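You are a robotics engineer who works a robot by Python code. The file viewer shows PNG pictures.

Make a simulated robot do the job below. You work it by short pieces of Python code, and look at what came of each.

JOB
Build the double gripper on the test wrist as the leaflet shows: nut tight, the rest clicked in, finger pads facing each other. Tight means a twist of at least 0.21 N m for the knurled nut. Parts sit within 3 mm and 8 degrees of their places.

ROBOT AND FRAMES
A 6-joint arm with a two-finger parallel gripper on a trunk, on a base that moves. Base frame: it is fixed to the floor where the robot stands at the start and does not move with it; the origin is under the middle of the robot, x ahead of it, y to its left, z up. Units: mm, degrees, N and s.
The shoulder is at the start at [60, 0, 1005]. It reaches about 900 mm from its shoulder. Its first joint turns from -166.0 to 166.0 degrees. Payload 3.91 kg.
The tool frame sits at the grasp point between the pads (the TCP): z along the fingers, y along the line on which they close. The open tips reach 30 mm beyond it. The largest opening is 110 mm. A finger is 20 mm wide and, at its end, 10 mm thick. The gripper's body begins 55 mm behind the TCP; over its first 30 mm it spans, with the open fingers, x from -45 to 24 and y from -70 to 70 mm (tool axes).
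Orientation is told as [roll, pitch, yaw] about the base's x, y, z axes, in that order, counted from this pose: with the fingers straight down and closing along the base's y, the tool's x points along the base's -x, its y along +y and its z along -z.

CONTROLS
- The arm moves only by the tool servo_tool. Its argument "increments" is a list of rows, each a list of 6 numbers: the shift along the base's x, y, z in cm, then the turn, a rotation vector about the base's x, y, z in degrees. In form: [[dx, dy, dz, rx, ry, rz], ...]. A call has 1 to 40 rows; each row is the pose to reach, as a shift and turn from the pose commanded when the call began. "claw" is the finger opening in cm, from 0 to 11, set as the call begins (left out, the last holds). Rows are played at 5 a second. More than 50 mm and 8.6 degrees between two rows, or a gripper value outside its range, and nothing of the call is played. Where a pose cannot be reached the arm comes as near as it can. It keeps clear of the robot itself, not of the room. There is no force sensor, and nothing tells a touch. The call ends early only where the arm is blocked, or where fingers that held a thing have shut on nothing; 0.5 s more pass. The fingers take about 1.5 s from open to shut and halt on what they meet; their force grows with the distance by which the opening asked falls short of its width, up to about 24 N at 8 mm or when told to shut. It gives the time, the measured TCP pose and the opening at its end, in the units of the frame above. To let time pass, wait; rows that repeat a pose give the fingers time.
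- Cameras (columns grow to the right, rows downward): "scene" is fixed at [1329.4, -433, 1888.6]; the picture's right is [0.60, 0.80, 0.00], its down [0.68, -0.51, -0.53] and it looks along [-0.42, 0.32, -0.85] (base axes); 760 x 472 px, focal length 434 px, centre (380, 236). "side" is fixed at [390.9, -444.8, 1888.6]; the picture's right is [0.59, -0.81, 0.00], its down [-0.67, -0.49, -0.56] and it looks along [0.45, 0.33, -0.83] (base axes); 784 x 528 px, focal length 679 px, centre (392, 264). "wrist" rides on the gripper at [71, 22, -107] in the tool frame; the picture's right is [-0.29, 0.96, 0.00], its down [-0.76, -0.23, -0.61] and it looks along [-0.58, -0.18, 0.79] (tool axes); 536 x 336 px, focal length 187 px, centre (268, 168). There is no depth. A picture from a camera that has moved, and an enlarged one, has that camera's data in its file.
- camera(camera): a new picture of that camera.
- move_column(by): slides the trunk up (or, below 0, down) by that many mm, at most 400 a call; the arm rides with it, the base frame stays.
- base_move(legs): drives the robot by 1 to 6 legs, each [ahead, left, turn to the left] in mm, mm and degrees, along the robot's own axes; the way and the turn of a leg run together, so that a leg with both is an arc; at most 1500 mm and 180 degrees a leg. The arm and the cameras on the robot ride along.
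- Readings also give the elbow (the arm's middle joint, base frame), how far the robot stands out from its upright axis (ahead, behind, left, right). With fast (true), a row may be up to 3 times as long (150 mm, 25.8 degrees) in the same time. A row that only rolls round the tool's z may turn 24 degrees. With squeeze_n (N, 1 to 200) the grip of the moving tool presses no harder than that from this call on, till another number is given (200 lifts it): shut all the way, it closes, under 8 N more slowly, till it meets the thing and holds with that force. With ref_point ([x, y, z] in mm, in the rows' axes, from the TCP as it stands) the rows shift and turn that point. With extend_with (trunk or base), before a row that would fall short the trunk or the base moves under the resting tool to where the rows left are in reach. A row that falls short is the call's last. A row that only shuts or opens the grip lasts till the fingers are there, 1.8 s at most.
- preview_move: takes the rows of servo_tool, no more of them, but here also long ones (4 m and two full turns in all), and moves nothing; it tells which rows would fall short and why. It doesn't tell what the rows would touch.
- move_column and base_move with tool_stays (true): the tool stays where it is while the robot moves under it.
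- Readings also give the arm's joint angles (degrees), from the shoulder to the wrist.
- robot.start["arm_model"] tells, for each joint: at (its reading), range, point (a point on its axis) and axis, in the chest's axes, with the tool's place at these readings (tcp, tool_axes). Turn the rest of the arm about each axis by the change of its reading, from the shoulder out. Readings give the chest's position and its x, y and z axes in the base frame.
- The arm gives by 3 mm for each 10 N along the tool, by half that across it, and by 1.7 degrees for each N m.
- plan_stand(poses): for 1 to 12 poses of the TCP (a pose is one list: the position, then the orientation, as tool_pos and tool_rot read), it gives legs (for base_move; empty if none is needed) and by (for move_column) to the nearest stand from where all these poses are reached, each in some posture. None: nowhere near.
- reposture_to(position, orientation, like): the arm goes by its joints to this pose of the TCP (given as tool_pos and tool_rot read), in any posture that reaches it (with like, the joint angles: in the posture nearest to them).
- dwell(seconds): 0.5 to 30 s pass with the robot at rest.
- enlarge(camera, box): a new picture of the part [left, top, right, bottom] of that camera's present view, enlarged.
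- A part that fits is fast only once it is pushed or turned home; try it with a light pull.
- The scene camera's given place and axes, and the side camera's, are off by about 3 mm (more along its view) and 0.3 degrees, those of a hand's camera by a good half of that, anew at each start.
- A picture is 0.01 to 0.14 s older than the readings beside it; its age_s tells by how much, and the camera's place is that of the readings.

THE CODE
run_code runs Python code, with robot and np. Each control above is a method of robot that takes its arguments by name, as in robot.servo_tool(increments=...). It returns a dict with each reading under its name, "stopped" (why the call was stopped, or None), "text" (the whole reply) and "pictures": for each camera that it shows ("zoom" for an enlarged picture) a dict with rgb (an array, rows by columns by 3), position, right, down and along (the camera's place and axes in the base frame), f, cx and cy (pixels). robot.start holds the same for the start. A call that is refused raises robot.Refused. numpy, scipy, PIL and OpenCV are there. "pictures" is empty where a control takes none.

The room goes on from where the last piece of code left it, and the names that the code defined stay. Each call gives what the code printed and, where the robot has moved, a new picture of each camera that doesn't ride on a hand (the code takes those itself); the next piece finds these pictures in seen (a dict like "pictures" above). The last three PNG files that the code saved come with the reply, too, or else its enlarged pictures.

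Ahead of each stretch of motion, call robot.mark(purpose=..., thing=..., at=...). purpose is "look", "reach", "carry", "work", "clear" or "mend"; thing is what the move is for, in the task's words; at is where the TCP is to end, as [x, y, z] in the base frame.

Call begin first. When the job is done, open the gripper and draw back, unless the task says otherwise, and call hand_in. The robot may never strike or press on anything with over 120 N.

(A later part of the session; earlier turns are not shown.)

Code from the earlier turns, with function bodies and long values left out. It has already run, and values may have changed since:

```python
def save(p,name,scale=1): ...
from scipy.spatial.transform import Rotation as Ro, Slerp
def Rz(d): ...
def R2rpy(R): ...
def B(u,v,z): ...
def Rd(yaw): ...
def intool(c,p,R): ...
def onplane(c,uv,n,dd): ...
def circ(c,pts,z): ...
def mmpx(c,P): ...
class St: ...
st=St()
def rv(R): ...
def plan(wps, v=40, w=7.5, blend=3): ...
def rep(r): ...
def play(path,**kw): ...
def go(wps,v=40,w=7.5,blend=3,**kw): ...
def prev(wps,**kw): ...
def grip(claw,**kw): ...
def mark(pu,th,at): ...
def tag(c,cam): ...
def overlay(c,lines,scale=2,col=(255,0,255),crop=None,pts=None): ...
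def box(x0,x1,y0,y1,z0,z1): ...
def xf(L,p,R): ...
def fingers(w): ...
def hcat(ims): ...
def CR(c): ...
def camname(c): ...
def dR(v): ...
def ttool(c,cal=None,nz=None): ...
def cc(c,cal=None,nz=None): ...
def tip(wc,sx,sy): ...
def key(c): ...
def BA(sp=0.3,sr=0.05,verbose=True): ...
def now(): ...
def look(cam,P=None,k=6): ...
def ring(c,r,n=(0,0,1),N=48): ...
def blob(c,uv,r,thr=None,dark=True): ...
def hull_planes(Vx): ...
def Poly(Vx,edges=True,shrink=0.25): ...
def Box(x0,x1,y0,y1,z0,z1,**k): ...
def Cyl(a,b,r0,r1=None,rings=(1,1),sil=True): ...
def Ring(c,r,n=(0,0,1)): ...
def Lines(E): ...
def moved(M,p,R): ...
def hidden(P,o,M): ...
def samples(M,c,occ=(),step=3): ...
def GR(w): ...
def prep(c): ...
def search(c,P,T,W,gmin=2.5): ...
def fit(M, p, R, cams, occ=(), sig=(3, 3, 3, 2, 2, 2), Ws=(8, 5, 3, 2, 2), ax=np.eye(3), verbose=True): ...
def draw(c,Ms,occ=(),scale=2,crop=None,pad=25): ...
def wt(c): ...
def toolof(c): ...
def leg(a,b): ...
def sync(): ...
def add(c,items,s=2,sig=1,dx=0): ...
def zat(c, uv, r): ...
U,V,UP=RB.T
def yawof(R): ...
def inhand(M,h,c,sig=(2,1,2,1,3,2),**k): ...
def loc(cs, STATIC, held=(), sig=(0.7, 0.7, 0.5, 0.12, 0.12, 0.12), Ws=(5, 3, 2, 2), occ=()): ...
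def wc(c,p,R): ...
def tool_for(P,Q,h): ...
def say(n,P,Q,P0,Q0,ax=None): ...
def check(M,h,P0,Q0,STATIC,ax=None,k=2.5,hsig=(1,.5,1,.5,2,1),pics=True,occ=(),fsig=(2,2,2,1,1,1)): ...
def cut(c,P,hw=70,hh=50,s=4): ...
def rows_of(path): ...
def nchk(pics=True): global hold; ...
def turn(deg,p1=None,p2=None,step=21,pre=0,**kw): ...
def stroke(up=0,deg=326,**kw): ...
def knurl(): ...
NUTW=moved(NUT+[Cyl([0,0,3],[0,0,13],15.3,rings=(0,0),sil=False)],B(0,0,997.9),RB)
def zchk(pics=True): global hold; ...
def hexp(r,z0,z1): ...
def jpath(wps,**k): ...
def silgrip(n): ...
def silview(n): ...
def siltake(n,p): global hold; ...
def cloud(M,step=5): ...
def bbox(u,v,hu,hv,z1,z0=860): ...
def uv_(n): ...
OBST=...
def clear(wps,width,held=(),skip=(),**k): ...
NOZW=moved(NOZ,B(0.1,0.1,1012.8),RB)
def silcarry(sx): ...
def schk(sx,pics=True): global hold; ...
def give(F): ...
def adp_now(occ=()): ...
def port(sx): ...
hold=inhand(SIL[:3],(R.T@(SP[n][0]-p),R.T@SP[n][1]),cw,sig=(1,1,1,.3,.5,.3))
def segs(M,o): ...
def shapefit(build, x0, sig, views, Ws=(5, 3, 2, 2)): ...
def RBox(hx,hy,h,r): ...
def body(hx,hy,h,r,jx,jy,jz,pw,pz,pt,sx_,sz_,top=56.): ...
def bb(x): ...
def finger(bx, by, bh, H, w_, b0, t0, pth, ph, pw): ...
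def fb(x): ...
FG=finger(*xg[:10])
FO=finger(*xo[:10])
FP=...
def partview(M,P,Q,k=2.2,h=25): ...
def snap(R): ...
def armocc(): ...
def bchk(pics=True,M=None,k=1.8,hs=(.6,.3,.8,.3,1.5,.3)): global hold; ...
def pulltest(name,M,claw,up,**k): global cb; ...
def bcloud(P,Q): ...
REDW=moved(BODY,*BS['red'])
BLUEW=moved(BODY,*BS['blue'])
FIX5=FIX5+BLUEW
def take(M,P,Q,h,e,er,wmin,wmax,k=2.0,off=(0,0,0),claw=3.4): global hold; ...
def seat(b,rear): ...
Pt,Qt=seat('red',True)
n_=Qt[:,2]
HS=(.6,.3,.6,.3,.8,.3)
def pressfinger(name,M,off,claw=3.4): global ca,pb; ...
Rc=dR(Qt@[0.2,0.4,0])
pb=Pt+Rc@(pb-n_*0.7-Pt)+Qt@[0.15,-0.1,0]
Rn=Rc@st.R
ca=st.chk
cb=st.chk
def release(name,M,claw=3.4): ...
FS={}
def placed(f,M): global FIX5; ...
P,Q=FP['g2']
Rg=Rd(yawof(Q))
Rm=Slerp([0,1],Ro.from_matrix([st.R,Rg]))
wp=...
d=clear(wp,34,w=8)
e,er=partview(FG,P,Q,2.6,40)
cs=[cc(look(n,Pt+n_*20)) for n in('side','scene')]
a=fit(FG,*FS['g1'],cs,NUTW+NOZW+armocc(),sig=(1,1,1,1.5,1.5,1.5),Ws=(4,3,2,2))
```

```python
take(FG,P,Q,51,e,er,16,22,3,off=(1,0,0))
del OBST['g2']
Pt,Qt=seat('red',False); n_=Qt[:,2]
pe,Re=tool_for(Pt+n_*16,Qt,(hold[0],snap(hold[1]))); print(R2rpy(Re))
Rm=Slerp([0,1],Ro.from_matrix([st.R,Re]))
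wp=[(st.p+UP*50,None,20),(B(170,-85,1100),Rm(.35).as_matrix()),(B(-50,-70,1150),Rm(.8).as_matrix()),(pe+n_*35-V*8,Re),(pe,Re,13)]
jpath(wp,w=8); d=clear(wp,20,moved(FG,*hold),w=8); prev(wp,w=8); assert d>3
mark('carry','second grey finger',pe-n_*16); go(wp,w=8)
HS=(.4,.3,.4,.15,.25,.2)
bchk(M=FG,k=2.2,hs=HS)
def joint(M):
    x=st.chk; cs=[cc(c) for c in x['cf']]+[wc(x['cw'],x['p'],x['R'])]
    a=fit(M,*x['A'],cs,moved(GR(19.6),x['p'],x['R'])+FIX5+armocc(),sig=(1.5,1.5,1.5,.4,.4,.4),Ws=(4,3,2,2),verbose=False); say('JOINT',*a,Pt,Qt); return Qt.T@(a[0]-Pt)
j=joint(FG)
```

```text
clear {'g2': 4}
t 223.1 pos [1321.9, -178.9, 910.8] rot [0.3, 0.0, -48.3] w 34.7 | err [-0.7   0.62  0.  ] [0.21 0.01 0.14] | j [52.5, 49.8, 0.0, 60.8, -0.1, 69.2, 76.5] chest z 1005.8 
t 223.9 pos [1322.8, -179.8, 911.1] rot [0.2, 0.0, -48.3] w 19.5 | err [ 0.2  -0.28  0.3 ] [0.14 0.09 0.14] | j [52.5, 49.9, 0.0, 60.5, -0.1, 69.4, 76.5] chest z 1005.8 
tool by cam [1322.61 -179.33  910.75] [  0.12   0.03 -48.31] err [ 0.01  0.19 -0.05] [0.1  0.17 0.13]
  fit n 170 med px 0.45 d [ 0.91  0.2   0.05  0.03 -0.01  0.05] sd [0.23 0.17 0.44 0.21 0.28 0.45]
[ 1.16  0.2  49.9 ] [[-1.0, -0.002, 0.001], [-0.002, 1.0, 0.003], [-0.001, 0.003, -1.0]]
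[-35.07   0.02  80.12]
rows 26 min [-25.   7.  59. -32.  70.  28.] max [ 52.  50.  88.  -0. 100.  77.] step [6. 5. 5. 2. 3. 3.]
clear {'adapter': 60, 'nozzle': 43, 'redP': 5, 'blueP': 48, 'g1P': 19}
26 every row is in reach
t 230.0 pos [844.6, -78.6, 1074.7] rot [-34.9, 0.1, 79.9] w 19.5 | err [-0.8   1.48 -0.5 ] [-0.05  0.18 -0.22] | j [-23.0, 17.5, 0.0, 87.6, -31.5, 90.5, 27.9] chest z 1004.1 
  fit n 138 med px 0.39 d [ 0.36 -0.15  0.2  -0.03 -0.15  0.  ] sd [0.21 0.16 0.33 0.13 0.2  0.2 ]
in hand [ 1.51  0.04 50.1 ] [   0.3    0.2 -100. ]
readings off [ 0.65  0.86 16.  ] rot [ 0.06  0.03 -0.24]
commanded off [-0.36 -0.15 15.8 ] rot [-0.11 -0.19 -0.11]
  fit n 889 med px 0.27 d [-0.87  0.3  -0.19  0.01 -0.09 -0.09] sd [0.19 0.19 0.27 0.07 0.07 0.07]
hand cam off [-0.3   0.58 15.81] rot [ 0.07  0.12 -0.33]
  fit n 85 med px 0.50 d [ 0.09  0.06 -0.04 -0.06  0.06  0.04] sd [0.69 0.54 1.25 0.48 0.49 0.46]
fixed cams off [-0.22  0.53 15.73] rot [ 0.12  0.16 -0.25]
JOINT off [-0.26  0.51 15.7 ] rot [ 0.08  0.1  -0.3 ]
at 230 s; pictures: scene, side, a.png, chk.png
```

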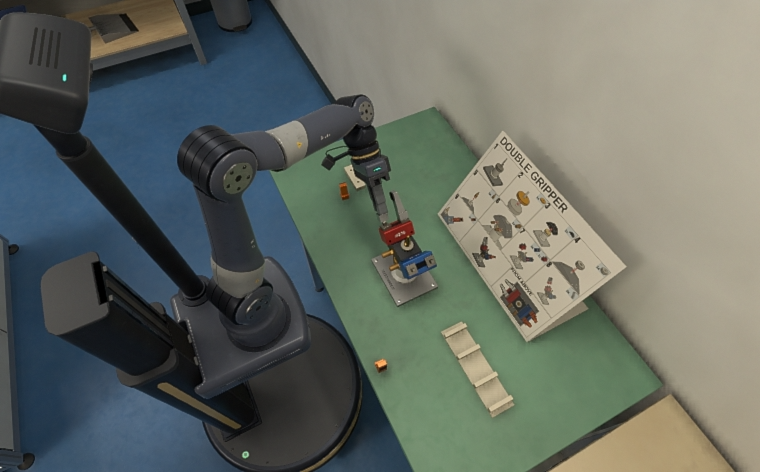

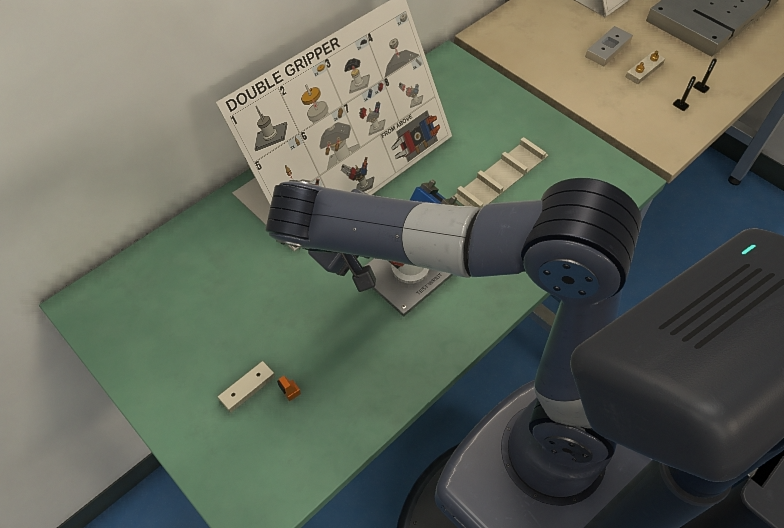

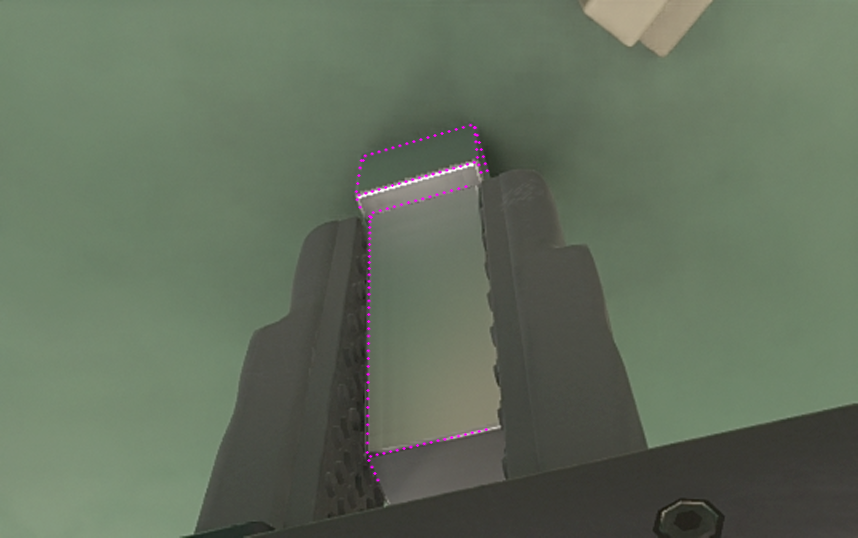

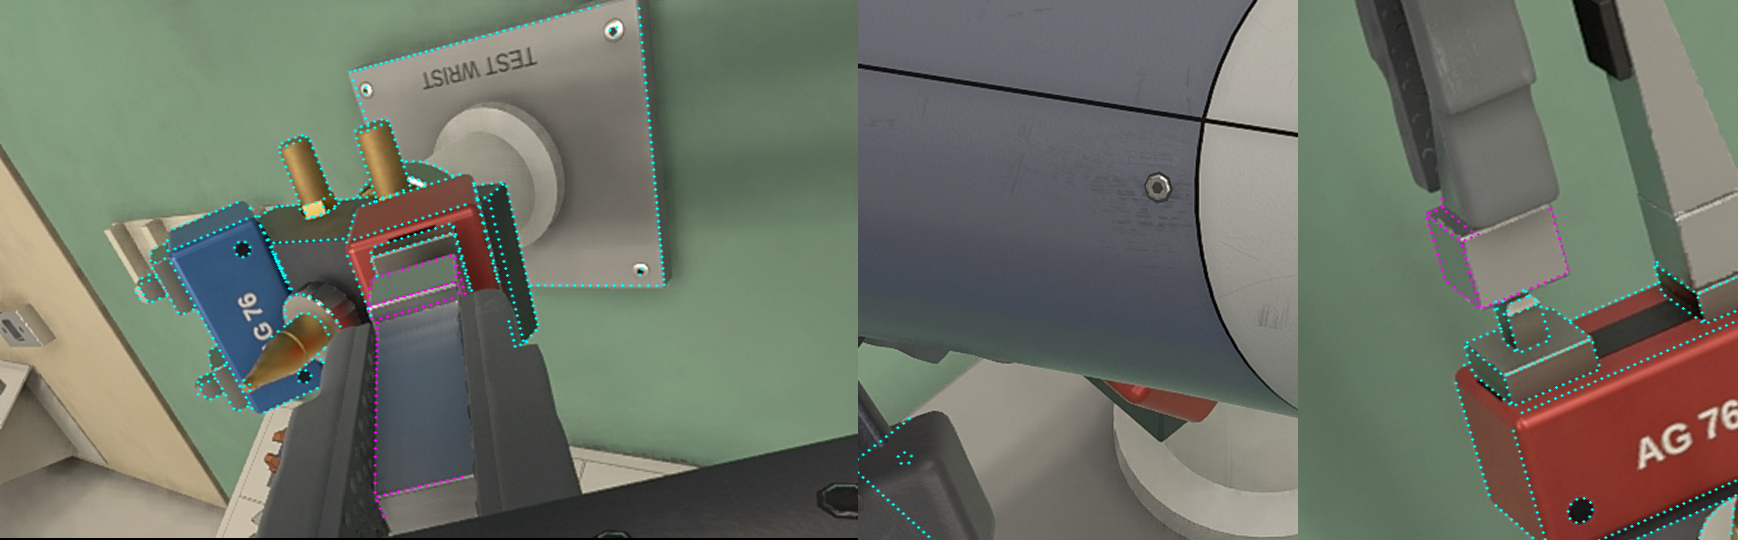

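```python
def pressfinger(name,M,off,undo=0.7,pull=1.15):
    global pb,ca,cb
    off=np.array(off,float); pb=st.p-Qt@off+n_*0.5
    mark('work',name,pb)
    go([(pb+n_*13,None,2.5),(pb,None,3.5),(pb-n_*9,None,2.5)],blend=1)
    bchk(M=M,k=2.2,hs=HS); ca=st.chk; j=joint(M)
    if j[2]>1.3: return None
    lat=Qt[:,1]*off[1]*undo
    go([(pb-n_*1+lat,None,3),(pb+n_*pull+lat,None,0.8)],blend=1)
    bchk(False,M=M,k=2.2,hs=HS); cb=st.chk; j2=joint(M); print('PULL moved',j2-j)
    if abs(j2[2]-j[2])<0.3: return release(name,M)
a=pressfinger('second grey finger',FG,j)
```

```text
t 232.3 pos [854.5, -81.5, 1062.6] rot [-35.0, -0.5, 80.1] w 19.6 | err [-5.05  0.79  6.91] [ 0.53 -0.02 -0.02] | j [-21.6, 17.5, 0.0, 90.1, -32.1, 87.3, 28.1] chest z 1004.8 
  fit n 99 med px 0.42 d [-0.22 -0.06 -0.22 -0.    0.12  0.  ] sd [0.22 0.21 0.34 0.15 0.2  0.2 ]
in hand [ 1.29 -0.02 49.88] [   0.1    0.2 -100. ]
readings off [ 0.55 -0.58  0.58] rot [-0.01 -0.36 -0.33]
commanded off [ 0.12 -0.72 -8.18] rot [-0.11 -0.07 -0.11]
  fit n 946 med px 0.31 d [-0.21 -0.55 -0.35  0.09 -0.12 -0.07] sd [0.18 0.18 0.25 0.07 0.07 0.07]
hand cam off [0.24 0.04 0.23] rot [ 0.08 -0.25 -0.4 ]
  fit n 88 med px 0.46 d [ 0.43 -0.18 -0.27  0.02 -0.01  0.15] sd [0.68 0.54 1.26 0.48 0.49 0.42]
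fixed cams off [ 0.14 -0.17 -0.26] rot [ 0.08 -0.35 -0.29]
JOINT off [ 0.16 -0.16  0.19] rot [ 0.09 -0.13 -0.35]
t 233.8 pos [854.5, -81.4, 1062.6] rot [-34.9, -0.2, 80.1] w 19.5 | err [ 0.98 -0.17 -1.19] [ 0.25  0.13 -0.02] | j [-21.9, 17.5, 0.0, 90.0, -32.1, 87.7, 28.3] chest z 1004.7 
  fit n 106 med px 0.63 d [-0.08 -0.05 -0.16 -0.02  0.07  0.01] sd [0.22 0.19 0.33 0.14 0.2  0.2 ]
in hand [ 1.21 -0.07 49.73] [  -0.     0.2 -100. ]
readings off [ 0.56 -0.41  0.84] rot [ 0.01 -0.12 -0.31]
commanded off [ 0.2  -0.42  2.13] rot [-0.09  0.   -0.12]
  fit n 949 med px 0.31 d [-0.18 -0.26 -0.64  0.07 -0.04 -0.09] sd [0.17 0.18 0.26 0.07 0.07 0.07]
hand cam off [ 0.35 -0.1   0.21] rot [ 0.07 -0.09 -0.4 ]
  fit n 89 med px 0.43 d [ 0.35 -0.28 -0.27  0.04 -0.02  0.17] sd [0.68 0.54 1.26 0.48 0.49 0.43]
fixed cams off [ 0.13 -0.26 -0.24] rot [ 0.06 -0.21 -0.29]
JOINT off [ 0.24 -0.11  0.1 ] rot [ 0.08  0.08 -0.35]
PULL moved [ 0.08  0.05 -0.09]
t 234.4 pos [852.7, -80.6, 1064.0] rot [-34.9, -0.1, 80.0] w 34.7 | err [-0.82  0.63  0.21] [ 0.15  0.15 -0.12] | j [-22.0, 17.5, 0.0, 89.7, -32.0, 88.0, 28.2] chest z 1004.8 
  fit n 890 med px 0.30 d [-0.57 -0.4  -0.6   0.02 -0.11 -0.06] sd [0.18 0.16 0.27 0.07 0.07 0.07]
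hand sprang by [-0.27  0.09  2.16]
  fit n 220 med px 0.48 d [ 0.07 -0.4  -0.81  0.73 -0.44  0.86] sd [0.24 0.19 0.28 0.6  0.44 0.63]
released off [-0.04  0.26 -0.54] rot [-0.23 -1.23 -0.15]
at 234 s; pictures: scene, side, chk.png, b.png
```

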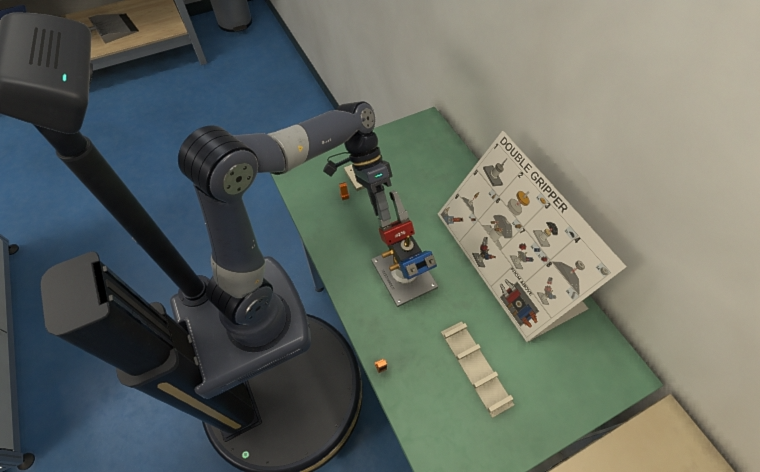

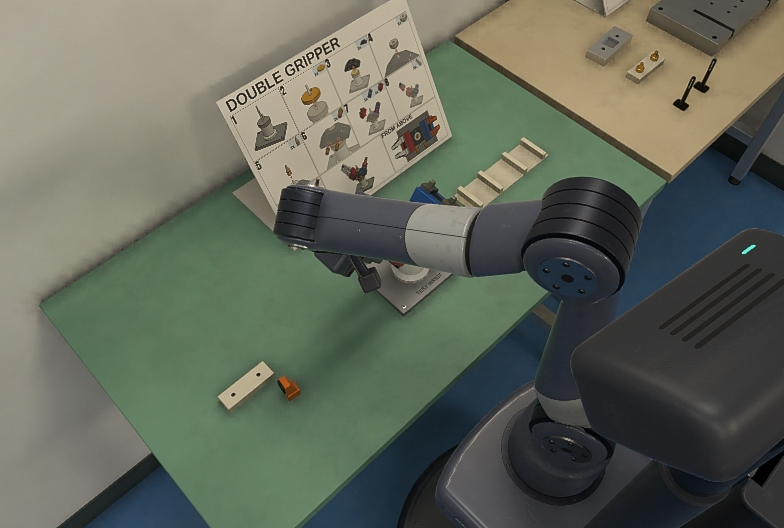

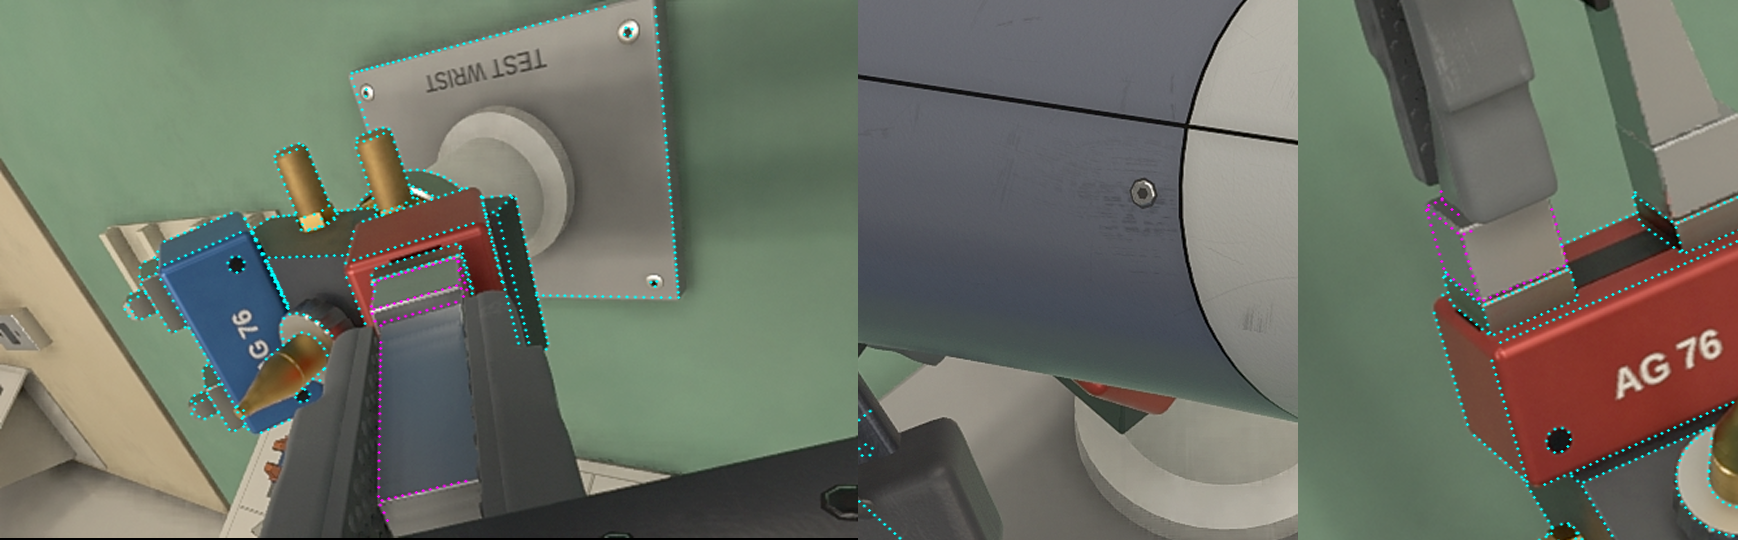

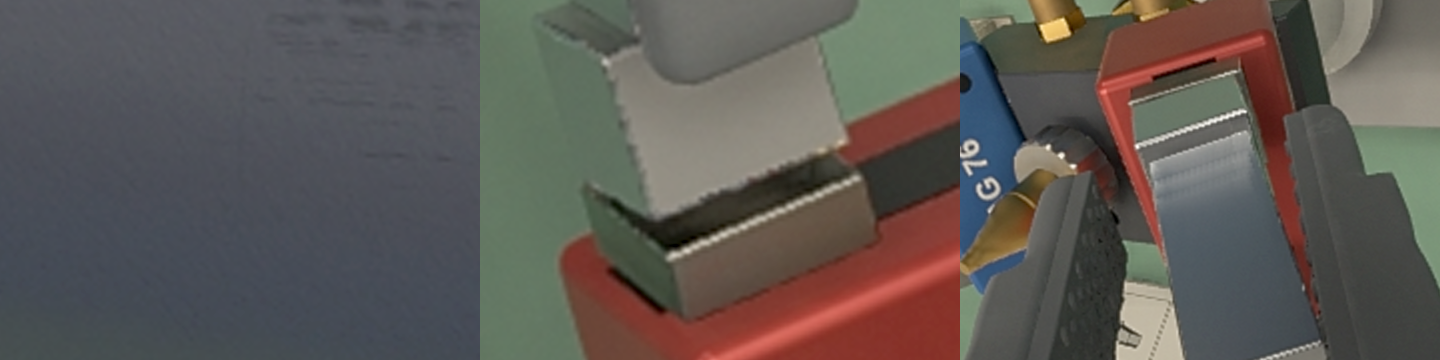

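```python
mark('mend','second grey finger',pb)
play([(st.p-n_*1.6,st.R)]*6,claw=0,squeeze_n=7)
grip(0,squeeze_n=200)
bchk(M=FG,k=2.2,hs=(1,.4,1,.5,2,.5)); j=joint(FG); x=st.chk
save(hcat([cut(cc(x['cf'][1]),Pt,60,45,5),cut(wc(x['cw'],x['p'],x['R']),Pt+n_*20,120,90,2.5)]),'b.png')
```

```text
t 235.8 pos [854.0, -81.9, 1063.0] rot [-35.1, -0.1, 80.0] w 20.1 | err [-0.43 -0.51  0.52] [ 0.12 -0.05 -0.12] | j [-21.9, 17.6, 0.0, 89.9, -32.1, 87.8, 28.3] chest z 1004.8 
t 236.2 pos [853.9, -81.9, 1063.0] rot [-35.2, -0.1, 79.9] w 19.7 | err [-0.53 -0.51  0.52] [ 0.1  -0.15 -0.22] | j [-22.0, 17.7, 0.0, 89.9, -32.1, 87.9, 28.3] chest z 1004.8 
  fit n 98 med px 0.22 d [0.29 0.11 0.13 0.12 1.26 0.01] sd [0.4  0.23 0.86 0.37 1.07 0.48]
in hand [ 1.5   0.04 49.86] [  -2.2    0.4 -100. ]
readings off [-0.47 -0.11  0.89] rot [-0.34  1.29 -0.28]
commanded off [-0.09 -0.31  0.4 ] rot [-0.21  1.27 -0.13]
  fit n 932 med px 0.30 d [ 0.06 -0.33 -0.56  0.07 -0.06 -0.05] sd [0.17 0.18 0.26 0.07 0.07 0.07]
hand cam off [-0.46  0.28  0.33] rot [-0.28  1.35 -0.33]
  fit n 74 med px 0.27 d [ 0.68  0.36 -0.22  0.    0.    0.12] sd [0.68 0.53 1.26 0.49 0.49 0.43]
fixed cams off [ 0.02 -0.09 -0.19] rot [-0.27  1.28 -0.24]
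JOINT off [-0.06 -0.01 -0.31] rot [-0.29  1.35 -0.27]
at 236 s; pictures: scene, side, chk.png, b.png
```

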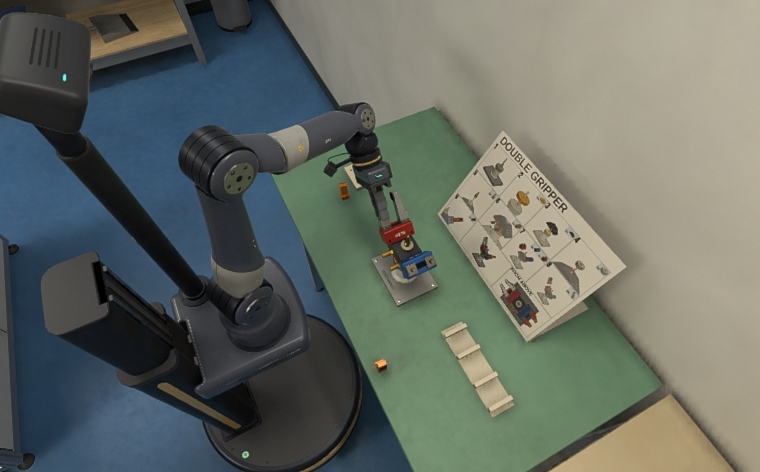

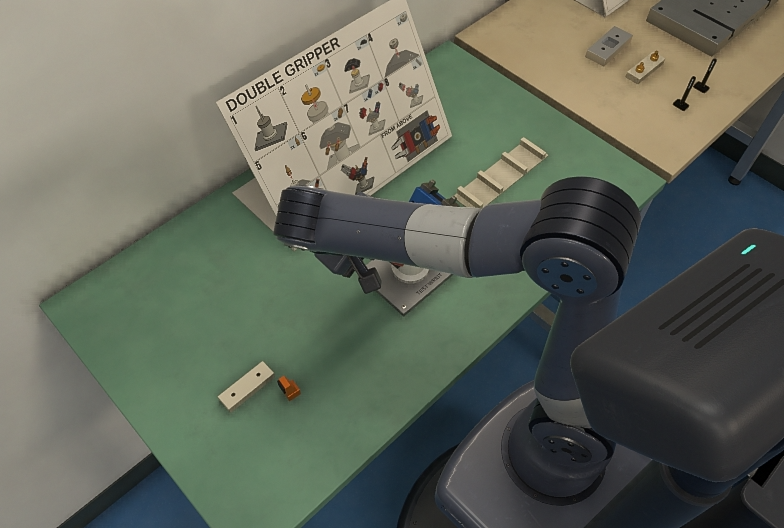

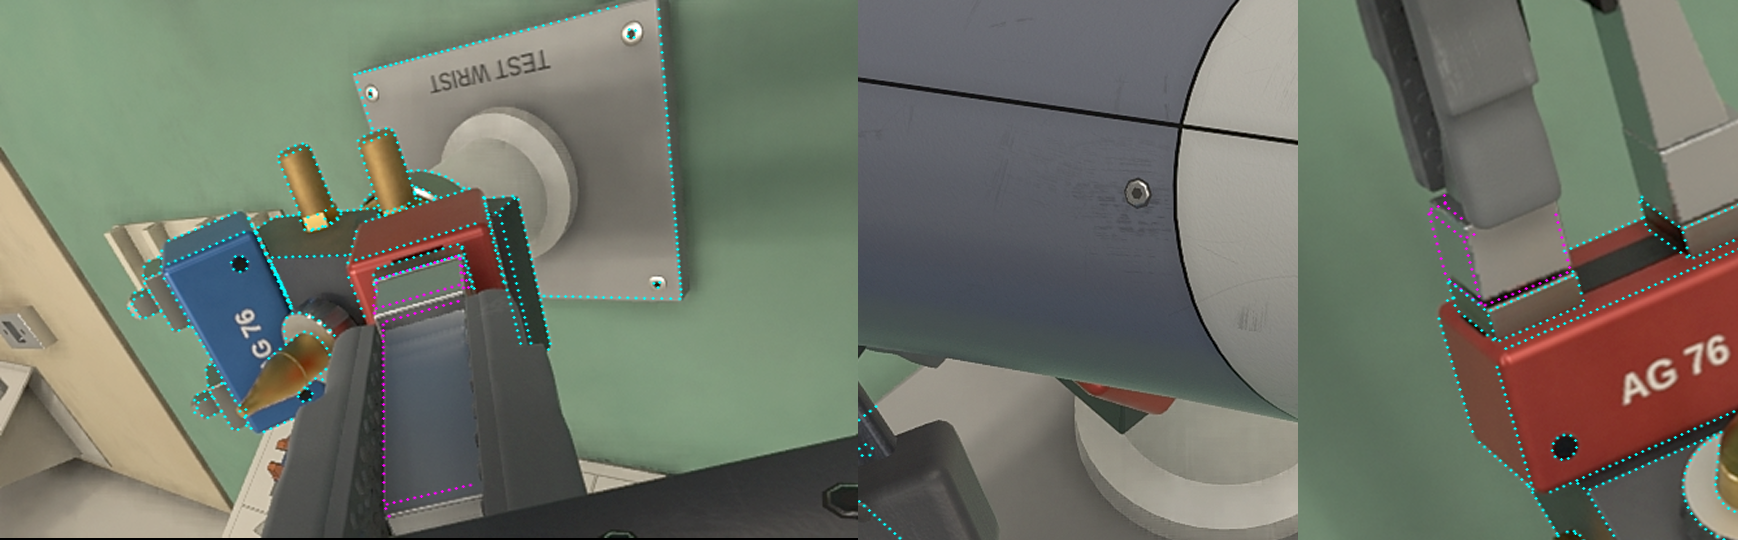

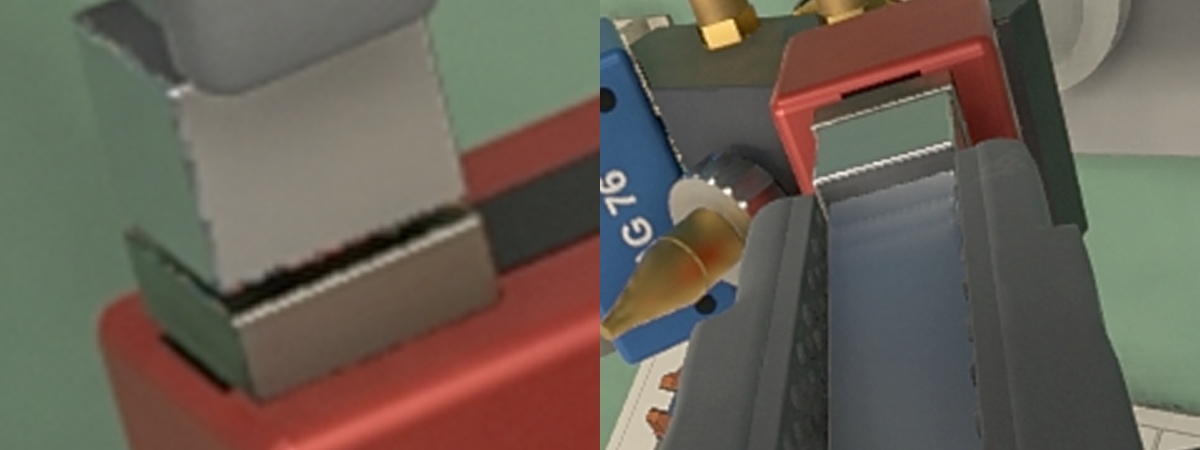

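```python
hold=(np.array([1.3,0,48.0]),snap(hold[1]))
bchk(False,M=FG,k=2.2,hs=(.7,.3,.7,.2,1,.3)); j=joint(FG)
pb=st.p-Qt@[j[0],0.3,j[2]-0.2]
mark('mend','second grey finger',pb)
go([(pb+n_*15,None,4),(pb+n_*15.2,None,0.3),(pb,None,3.5),(pb-n_*9,None,2.5)],blend=1)
bchk(M=FG,k=2.2,hs=HS); ca=st.chk; j=joint(FG)
```

```text
fit n 136 med px 0.14 d [-0.3   0.11 -0.18  0.05  1.32  0.01] sd [0.29 0.18 0.55 0.17 0.39 0.29]
in hand [ 1.    0.11 47.82] [  -2.3    0.1 -100. ]
readings off [ 0.03 -0.03  2.93] rot [-0.19  1.35 -0.16]
commanded off [ 0.41 -0.24  2.44] rot [-0.05  1.32 -0.01]
  fit n 933 med px 0.30 d [ 0.05 -0.32 -0.57  0.07 -0.06 -0.05] sd [0.17 0.18 0.26 0.07 0.07 0.07]
hand cam off [0.04 0.34 2.36] rot [-0.12  1.4  -0.21]
  fit n 76 med px 0.26 d [ 0.81 -0.04 -0.46 -0.06  0.02 -0.01] sd [0.68 0.53 1.26 0.48 0.49 0.44]
fixed cams off [ 0.14 -0.06  1.51] rot [-0.11  1.46 -0.17]
JOINT off [0.25 0.11 1.64] rot [-0.09  1.7  -0.19]
t 239.3 pos [855.9, -83.0, 1060.3] rot [-35.0, -0.5, 80.2] w 20.3 | err [-4.63 -0.29  6.19] [ 0.53 -0.02  0.08] | j [-21.6, 17.4, 0.0, 90.6, -32.3, 86.9, 28.3] chest z 1004.5 
  fit n 132 med px 0.28 d [-0.05  0.02 -0.06 -0.01  0.04  0.01] sd [0.22 0.16 0.32 0.13 0.2  0.2 ]
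in hand [ 0.96  0.13 47.76] [  -2.4    0.1 -100. ]
readings off [-0.33 -0.35  0.47] rot [ 0.03  0.94 -0.23]
commanded off [ 0.21 -0.52 -7.94] rot [-0.03  1.36 -0.02]
  fit n 932 med px 0.28 d [-0.08 -0.33 -0.1   0.02 -0.04 -0.06] sd [0.17 0.18 0.26 0.07 0.07 0.07]
hand cam off [-0.44 -0.    0.38] rot [ 0.05  0.98 -0.29]
  fit n 80 med px 0.49 d [ 0.72  0.37 -0.22 -0.02  0.02  0.11] sd [0.68 0.54 1.26 0.48 0.49 0.45]
fixed cams off [ 0.05 -0.41 -0.18] rot [ 0.07  0.94 -0.19]
JOINT off [ 0.22 -0.19 -0.27] rot [ 0.15  0.93 -0.29]
at 239 s; pictures: scene, side, chk.png
```

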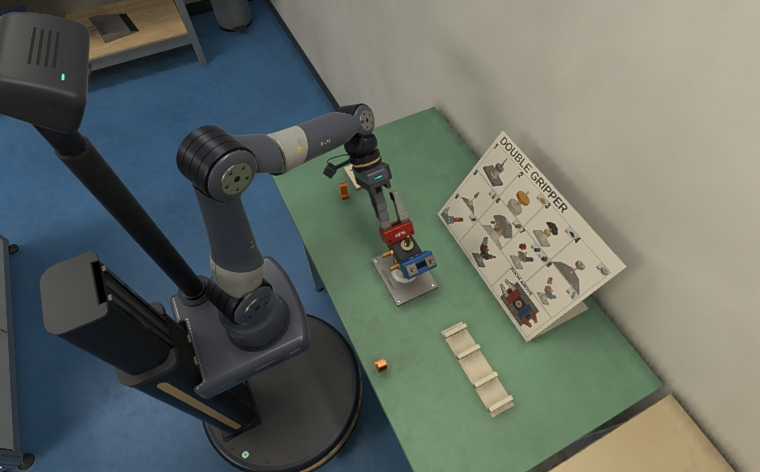

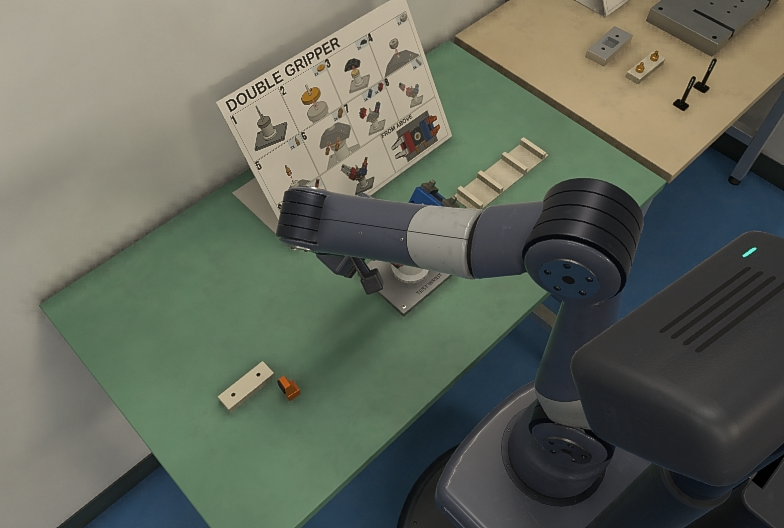

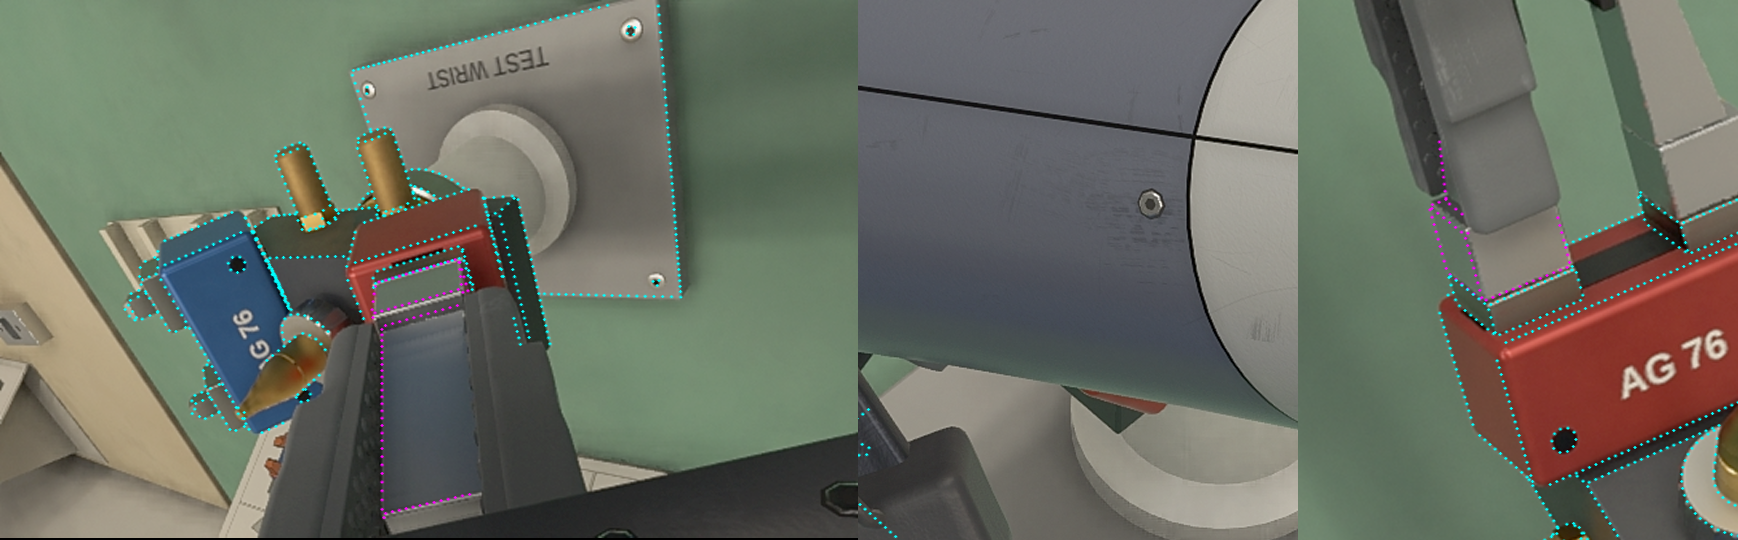

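```python
Rc=dR(Qt@[0,-1.1,0]); pb=Pt+Rc@(pb-Pt)+Qt@[-0.3,0.25,0]; Rn=Rc@st.R
mark('work','second grey finger',pb)
go([(pb-n_*2,Rn,2.5),(pb+n_*0.1,None,0.8)],blend=1)
bchk(False,M=FG,k=2.2,hs=HS); cb=st.chk; j2=joint(FG); print('PULL moved',j2-j)
if abs(j2[2]-j[2])<0.45:
    go([(pb-n_*1.0,None,2)],blend=1)
    a=release('second grey finger',FG)
```

```text
t 240.8 pos [856.3, -83.2, 1060.6] rot [-34.8, -0.8, 80.6] w 19.7 | err [ 1.34 -0.21 -0.82] [-0.03  0.28 -0.15] | j [-21.9, 16.9, 0.0, 90.9, -32.4, 86.7, 28.3] chest z 1004.0 
  fit n 130 med px 0.52 d [ 0.04 -0.03 -0.08 -0.04  0.05  0.01] sd [0.23 0.16 0.32 0.14 0.2  0.2 ]
in hand [ 1.    0.09 47.68] [  -2.5   -0.  -100. ]
readings off [-0.46 -0.7  -0.26] rot [ 0.17  0.48 -0.04]
commanded off [-0.16 -0.31  1.24] rot [ 0.01  0.31 -0.03]
  fit n 953 med px 0.33 d [ 0.26 -0.19  0.27  0.03 -0.11 -0.05] sd [0.18 0.18 0.26 0.07 0.07 0.07]
hand cam off [-0.3  -0.49  0.02] rot [ 0.2   0.6  -0.09]
  fit n 83 med px 0.35 d [ 0.32  0.59  0.05  0.06 -0.03  0.17] sd [0.68 0.54 1.26 0.42 0.47 0.43]
fixed cams off [ 0.34 -0.69 -0.05] rot [0.19 0.45 0.01]
JOINT off [ 0.47 -0.58 -0.17] rot [ 0.34  0.27 -0.08]
PULL moved [ 0.25 -0.4   0.09]
t 241.3 pos [855.7, -83.8, 1061.2] rot [-35.0, -0.8, 80.7] w 19.7 | err [ 0.12 -0.7   0.68] [-0.06  0.09 -0.05] | j [-22.0, 16.9, 0.0, 91.0, -32.4, 86.6, 28.4] chest z 1004.1 
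t 242.1 pos [855.7, -83.9, 1059.4] rot [-35.0, -0.8, 80.7] w 34.3 | err [ 0.12 -0.8  -1.12] [-0.06  0.09 -0.05] | j [-21.9, 17.0, 0.0, 91.1, -32.5, 86.6, 28.4] chest z 1004.1 
  fit n 885 med px 0.37 d [ 0.14  0.39  0.04  0.05 -0.12 -0.08] sd [0.18 0.16 0.26 0.07 0.07 0.07]
hand sprang by [-0.17  0.25 -0.64]
  fit n 343 med px 0.43 d [-0.55  0.52 -0.14  0.13 -0.48  1.02] sd [0.17 0.17 0.21 0.41 0.27 0.45]
released off [0.13 0.11 0.27] rot [-0.25 -0.16  0.62]
at 242 s; pictures: scene, side, b.png
```

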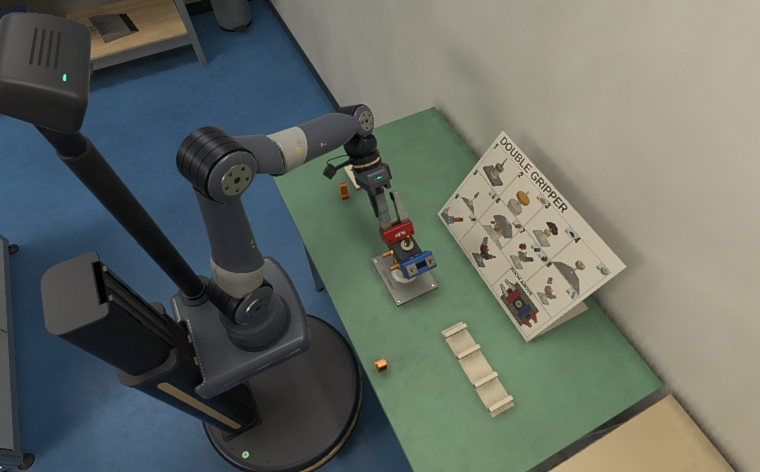

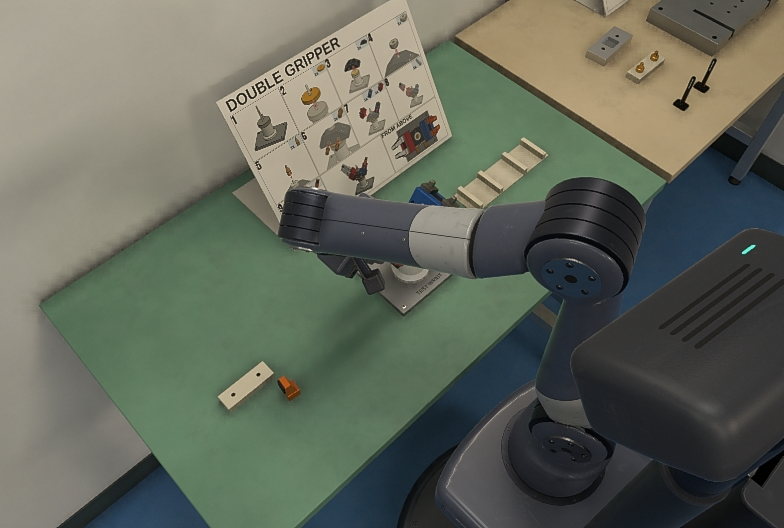

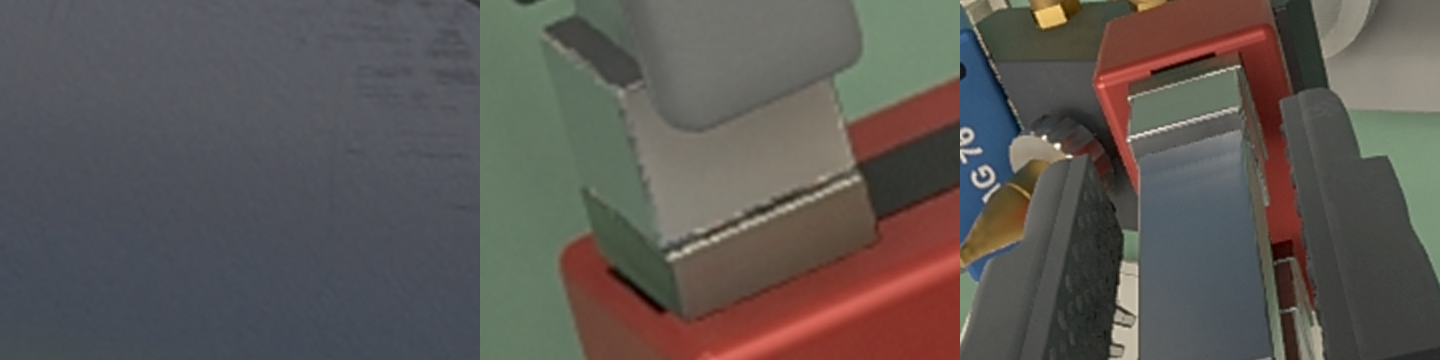

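```python
placed('g2',FG)
P,Q=FP['o1']; Rg=Rd(yawof(Q)+180)
Rm=Slerp([0,1],Ro.from_matrix([st.R,Rg]))
wp=[(st.p+n_*82,None,20),(P+UP*160,Rg),(P+UP*92,Rg,24)]
jpath(wp,w=8); d=clear(wp,34,w=8); prev(wp,w=8); assert d>3
mark('reach','first orange finger',P+UP*50); go(wp,w=8)
e,er=partview(FO,P,Q,2.8,30)
def standing(fs):
    cs=[cc(look(n,B(0,0,1030),4 if n=='side' else 5)) for n in('side','scene')]; occ=armocc()+moved(GR(34),st.p,st.R); Ms=[]
    for f in fs:
        M=FG if f[0]=='g' else FO
        a=fit(M,*FS[f],cs,NUTW+NOZW+REDW+BLUEW+occ+[s for g in fs if g!=f for s in moved(FG if g[0]=='g' else FO,*FS[g])],sig=(1,1,1,2,2,2),Ws=(5,3,2,2),verbose=False); say(f,*a,*FS[f]); Ms+=moved(M,*a)
    save(hcat([draw(c,[Ms],NUTW+NOZW+REDW+BLUEW+occ,1.15) for c in cs]),'b.png')
standing(['g1','g2'])
```

```text
rows 23 min [-34.  17.  75. -32.  62.  28.] max [-22.  28.  90.   0. 101. 132.] step [1. 1. 3. 3. 4. 8.]
clear {'adapter': 65, 'nozzle': 36, 'o1': 12, 'block': 46, 'redP': 12, 'g1P': 23, 'g2P': 5}
23 every row is in reach
t 247.0 pos [647.6, -57.0, 951.7] rot [0.1, 0.1, -17.3] w 34.3 | err [-0.25  0.5  -0.6 ] [0.13 0.07 0.05] | j [-33.8, 27.5, 0.0, 90.2, -0.1, 62.2, 131.8] chest z 1004.1 
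tool by cam [647.48 -57.4  952.16] [  0.06   0.07 -17.28] err [-0.37  0.1  -0.14] [0.08 0.05 0.07]
  fit n 297 med px 0.48 d [0.29 0.37 0.35 0.01 0.   0.05] sd [0.27 0.17 0.61 0.11 0.11 0.33]
tool by part [-0.2  -0.35  0.2 ] [0.08 0.05 0.12]
g1 off [-0.06  0.18  0.19] rot [ 0.03 -0.05  0.47]
g2 off [0.04 0.06 0.27] rot [-0.86  0.51  0.6 ]
at 247 s; pictures: scene, side, a.png, b.png
```

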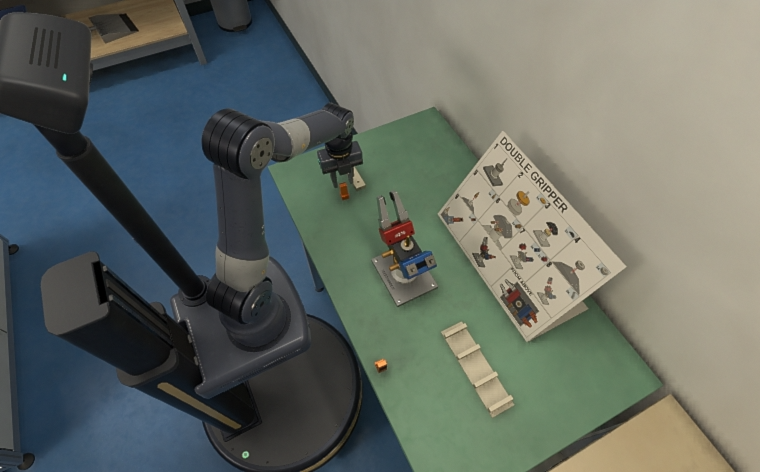

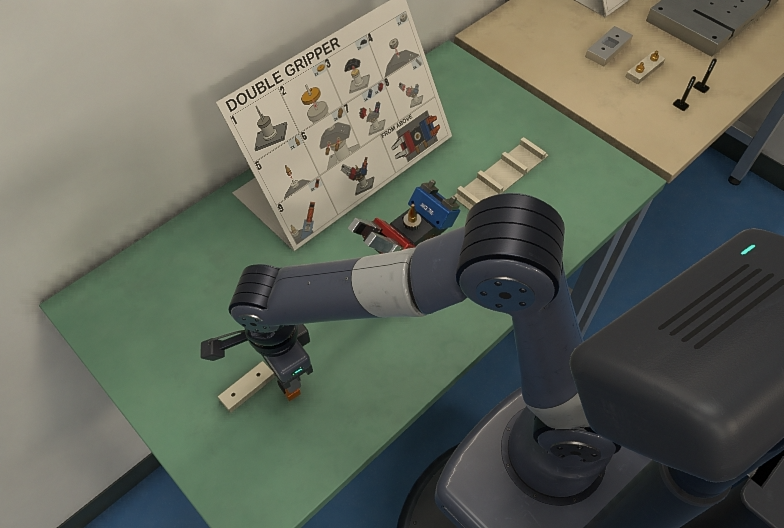

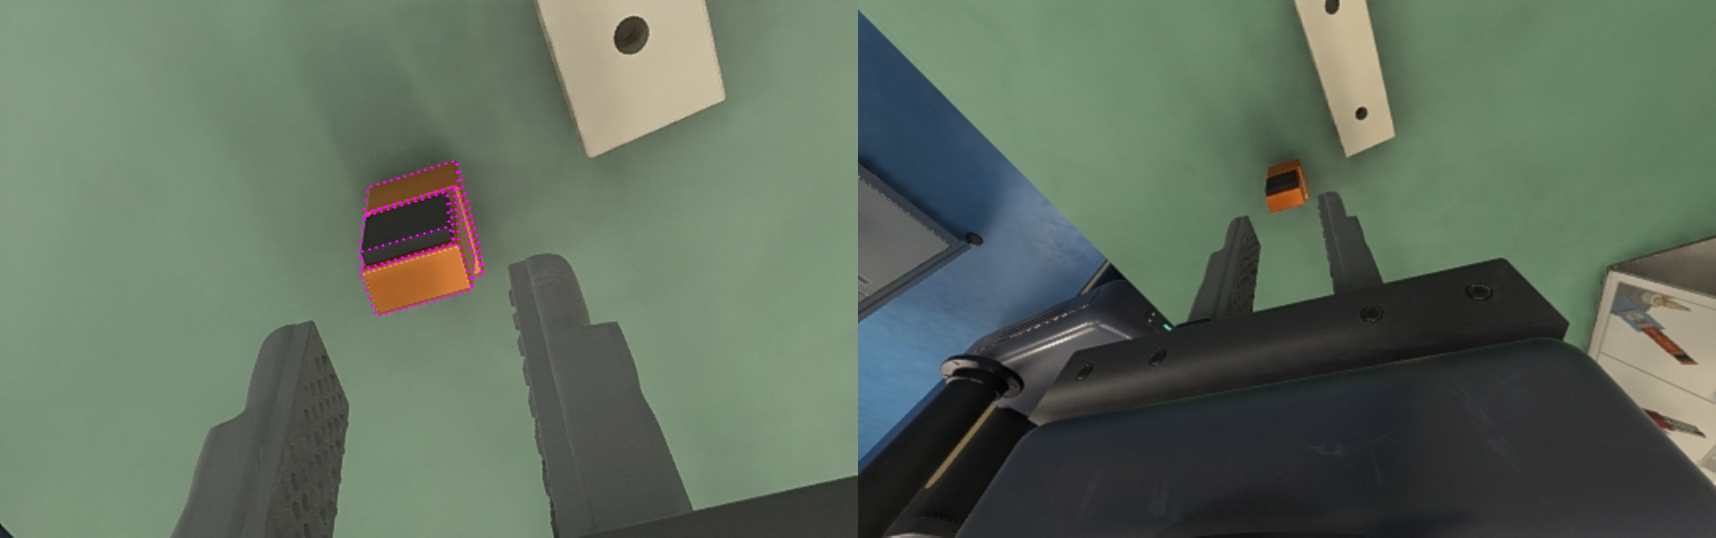

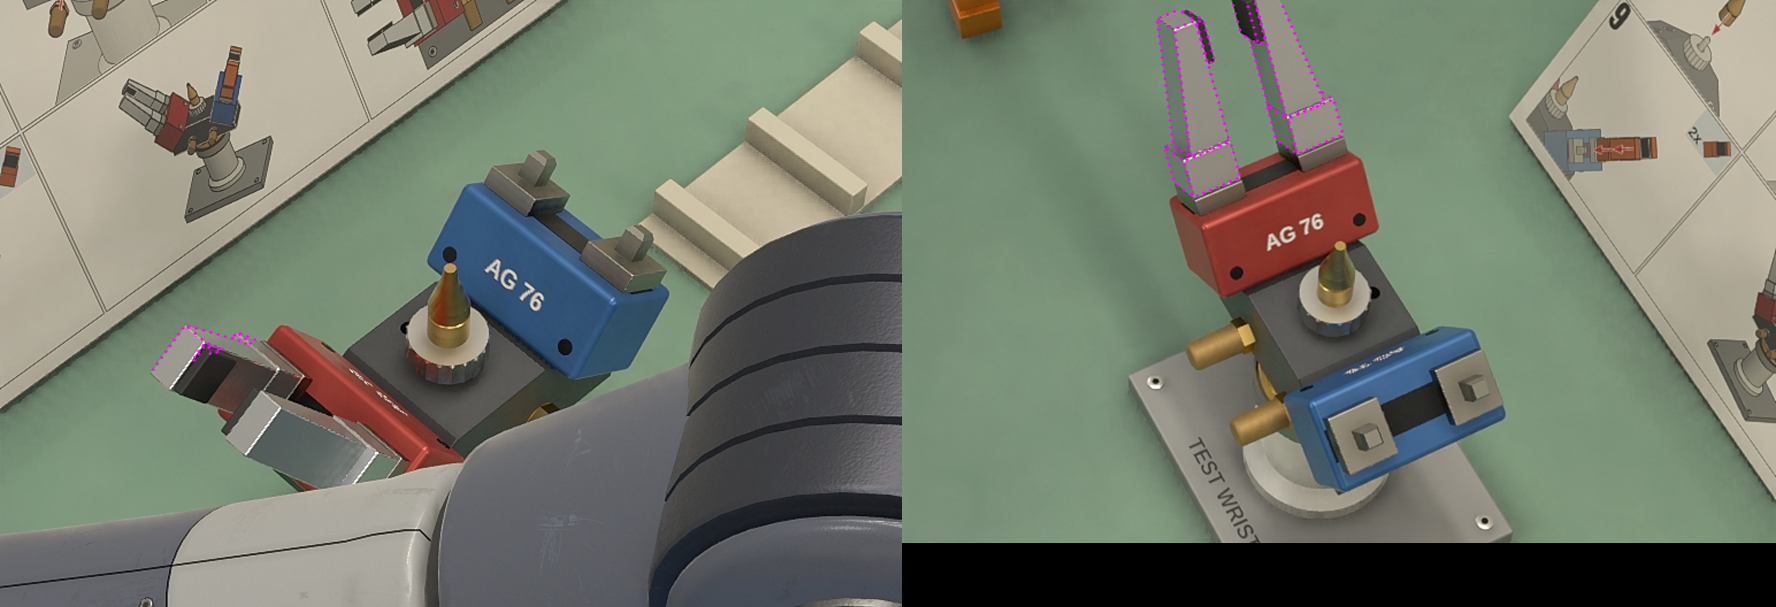

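```python
take(FO,P,Q,51,e,er,16,22,3,off=(1,0,0))
del OBST['o1']
Pt,Qt=seat('blue',True); n_=Qt[:,2]
pe,Re=tool_for(Pt+n_*16,Qt,(hold[0],snap(hold[1]))); print(R2rpy(Re))
Rm=Slerp([0,1],Ro.from_matrix([st.R,Re]))
wp=[(st.p+UP*50,None,20),(B(-200,-115,1090),Rm(.3).as_matrix()),(B(20,-95,1140),Rm(.72).as_matrix()),(pe+n_*32,Re),(pe,Re,13)]
jpath(wp,w=8); d=clear(wp,20,moved(FO,*hold),w=8); prev(wp,w=8); assert d>3
mark('carry','first orange finger',pe-n_*16); go(wp,w=8)
bchk(M=FO,k=2.2,hs=HS); j=joint(FO)
```

```text
clear {'o1': 5, 'block': 10}
t 248.4 pos [646.8, -56.7, 910.0] rot [0.1, 0.1, -17.3] w 34.3 | err [-0.3   0.15 -0.8 ] [0.18 0.1  0.14] | j [-33.8, 31.6, 0.0, 92.8, -0.1, 55.5, 131.8] chest z 1004.1 
t 249.1 pos [646.8, -56.7, 910.3] rot [0.1, 0.0, -17.3] w 19.5 | err [-0.3   0.15 -0.5 ] [0.15 0.   0.14] | j [-33.8, 31.6, 0.0, 92.7, -0.1, 55.6, 131.8] chest z 1004.1 
tool by cam [646.77 -56.78 910.12] [  0.04  -0.01 -17.27] err [-0.34  0.07 -0.68] [0.09 0.01 0.16]
  fit n 304 med px 0.35 d [ 0.53  0.28  0.39  0.02 -0.67 -0.02] sd [0.21 0.17 0.42 0.22 0.22 0.38]
[-0.71  0.28 49.61] [[1.0, 0.001, 0.011], [0.001, -1.0, 0.001], [0.011, -0.001, -1.0]]
[34.93  0.02 80.12]
rows 23 min [-34.  -8.  64.  -0.  56. -34.] max [ 36.  33. 103.  29. 104. 132.] step [11.  7.  7.  4.  5. 18.]
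clear {'adapter': 59, 'nozzle': 42, 'block': 15, 'redP': 51, 'blueP': 4, 'g1P': 58, 'g2P': 35}
23 every row is in reach
t 254.0 pos [1059.5, -69.9, 1074.3] rot [34.9, 0.2, 79.9] w 19.4 | err [ 0.87  0.38 -0.36] [-0.18  0.   -0.22] | j [35.3, 32.7, 0.0, 66.5, 28.6, 101.0, -34.0] chest z 1005.0 
  fit n 223 med px 0.57 d [-0.07 -0.01  0.03  0.01 -0.06 -0.01] sd [0.21 0.14 0.35 0.14 0.2  0.19]
in hand [-0.78  0.27 49.64] [   1.3    0.1 -100. ]
readings off [-0.27  1.02 16.16] rot [ 0.17  0.66 -0.39]
commanded off [-0.07  0.01 15.97] rot [ 0.07  0.72 -0.05]
  fit n 1016 med px 0.31 d [-0.37  0.14 -0.31  0.12 -0.02  0.04] sd [0.14 0.13 0.23 0.06 0.08 0.07]
hand cam off [ 0.12  1.05 15.85] rot [ 0.05  0.64 -0.36]
  fit n 315 med px 0.50 d [-0.56 -0.15 -0.25 -0.14 -0.02  0.58] sd [0.83 0.47 1.08 0.23 0.4  0.32]
fixed cams off [ 0.36  0.76 15.35] rot [0.1  0.2  0.04]
JOINT off [ 0.26  1.04 15.21] rot [ 0.09  0.2  -0.06]
at 254 s; pictures: scene, side, a.png, chk.png
```

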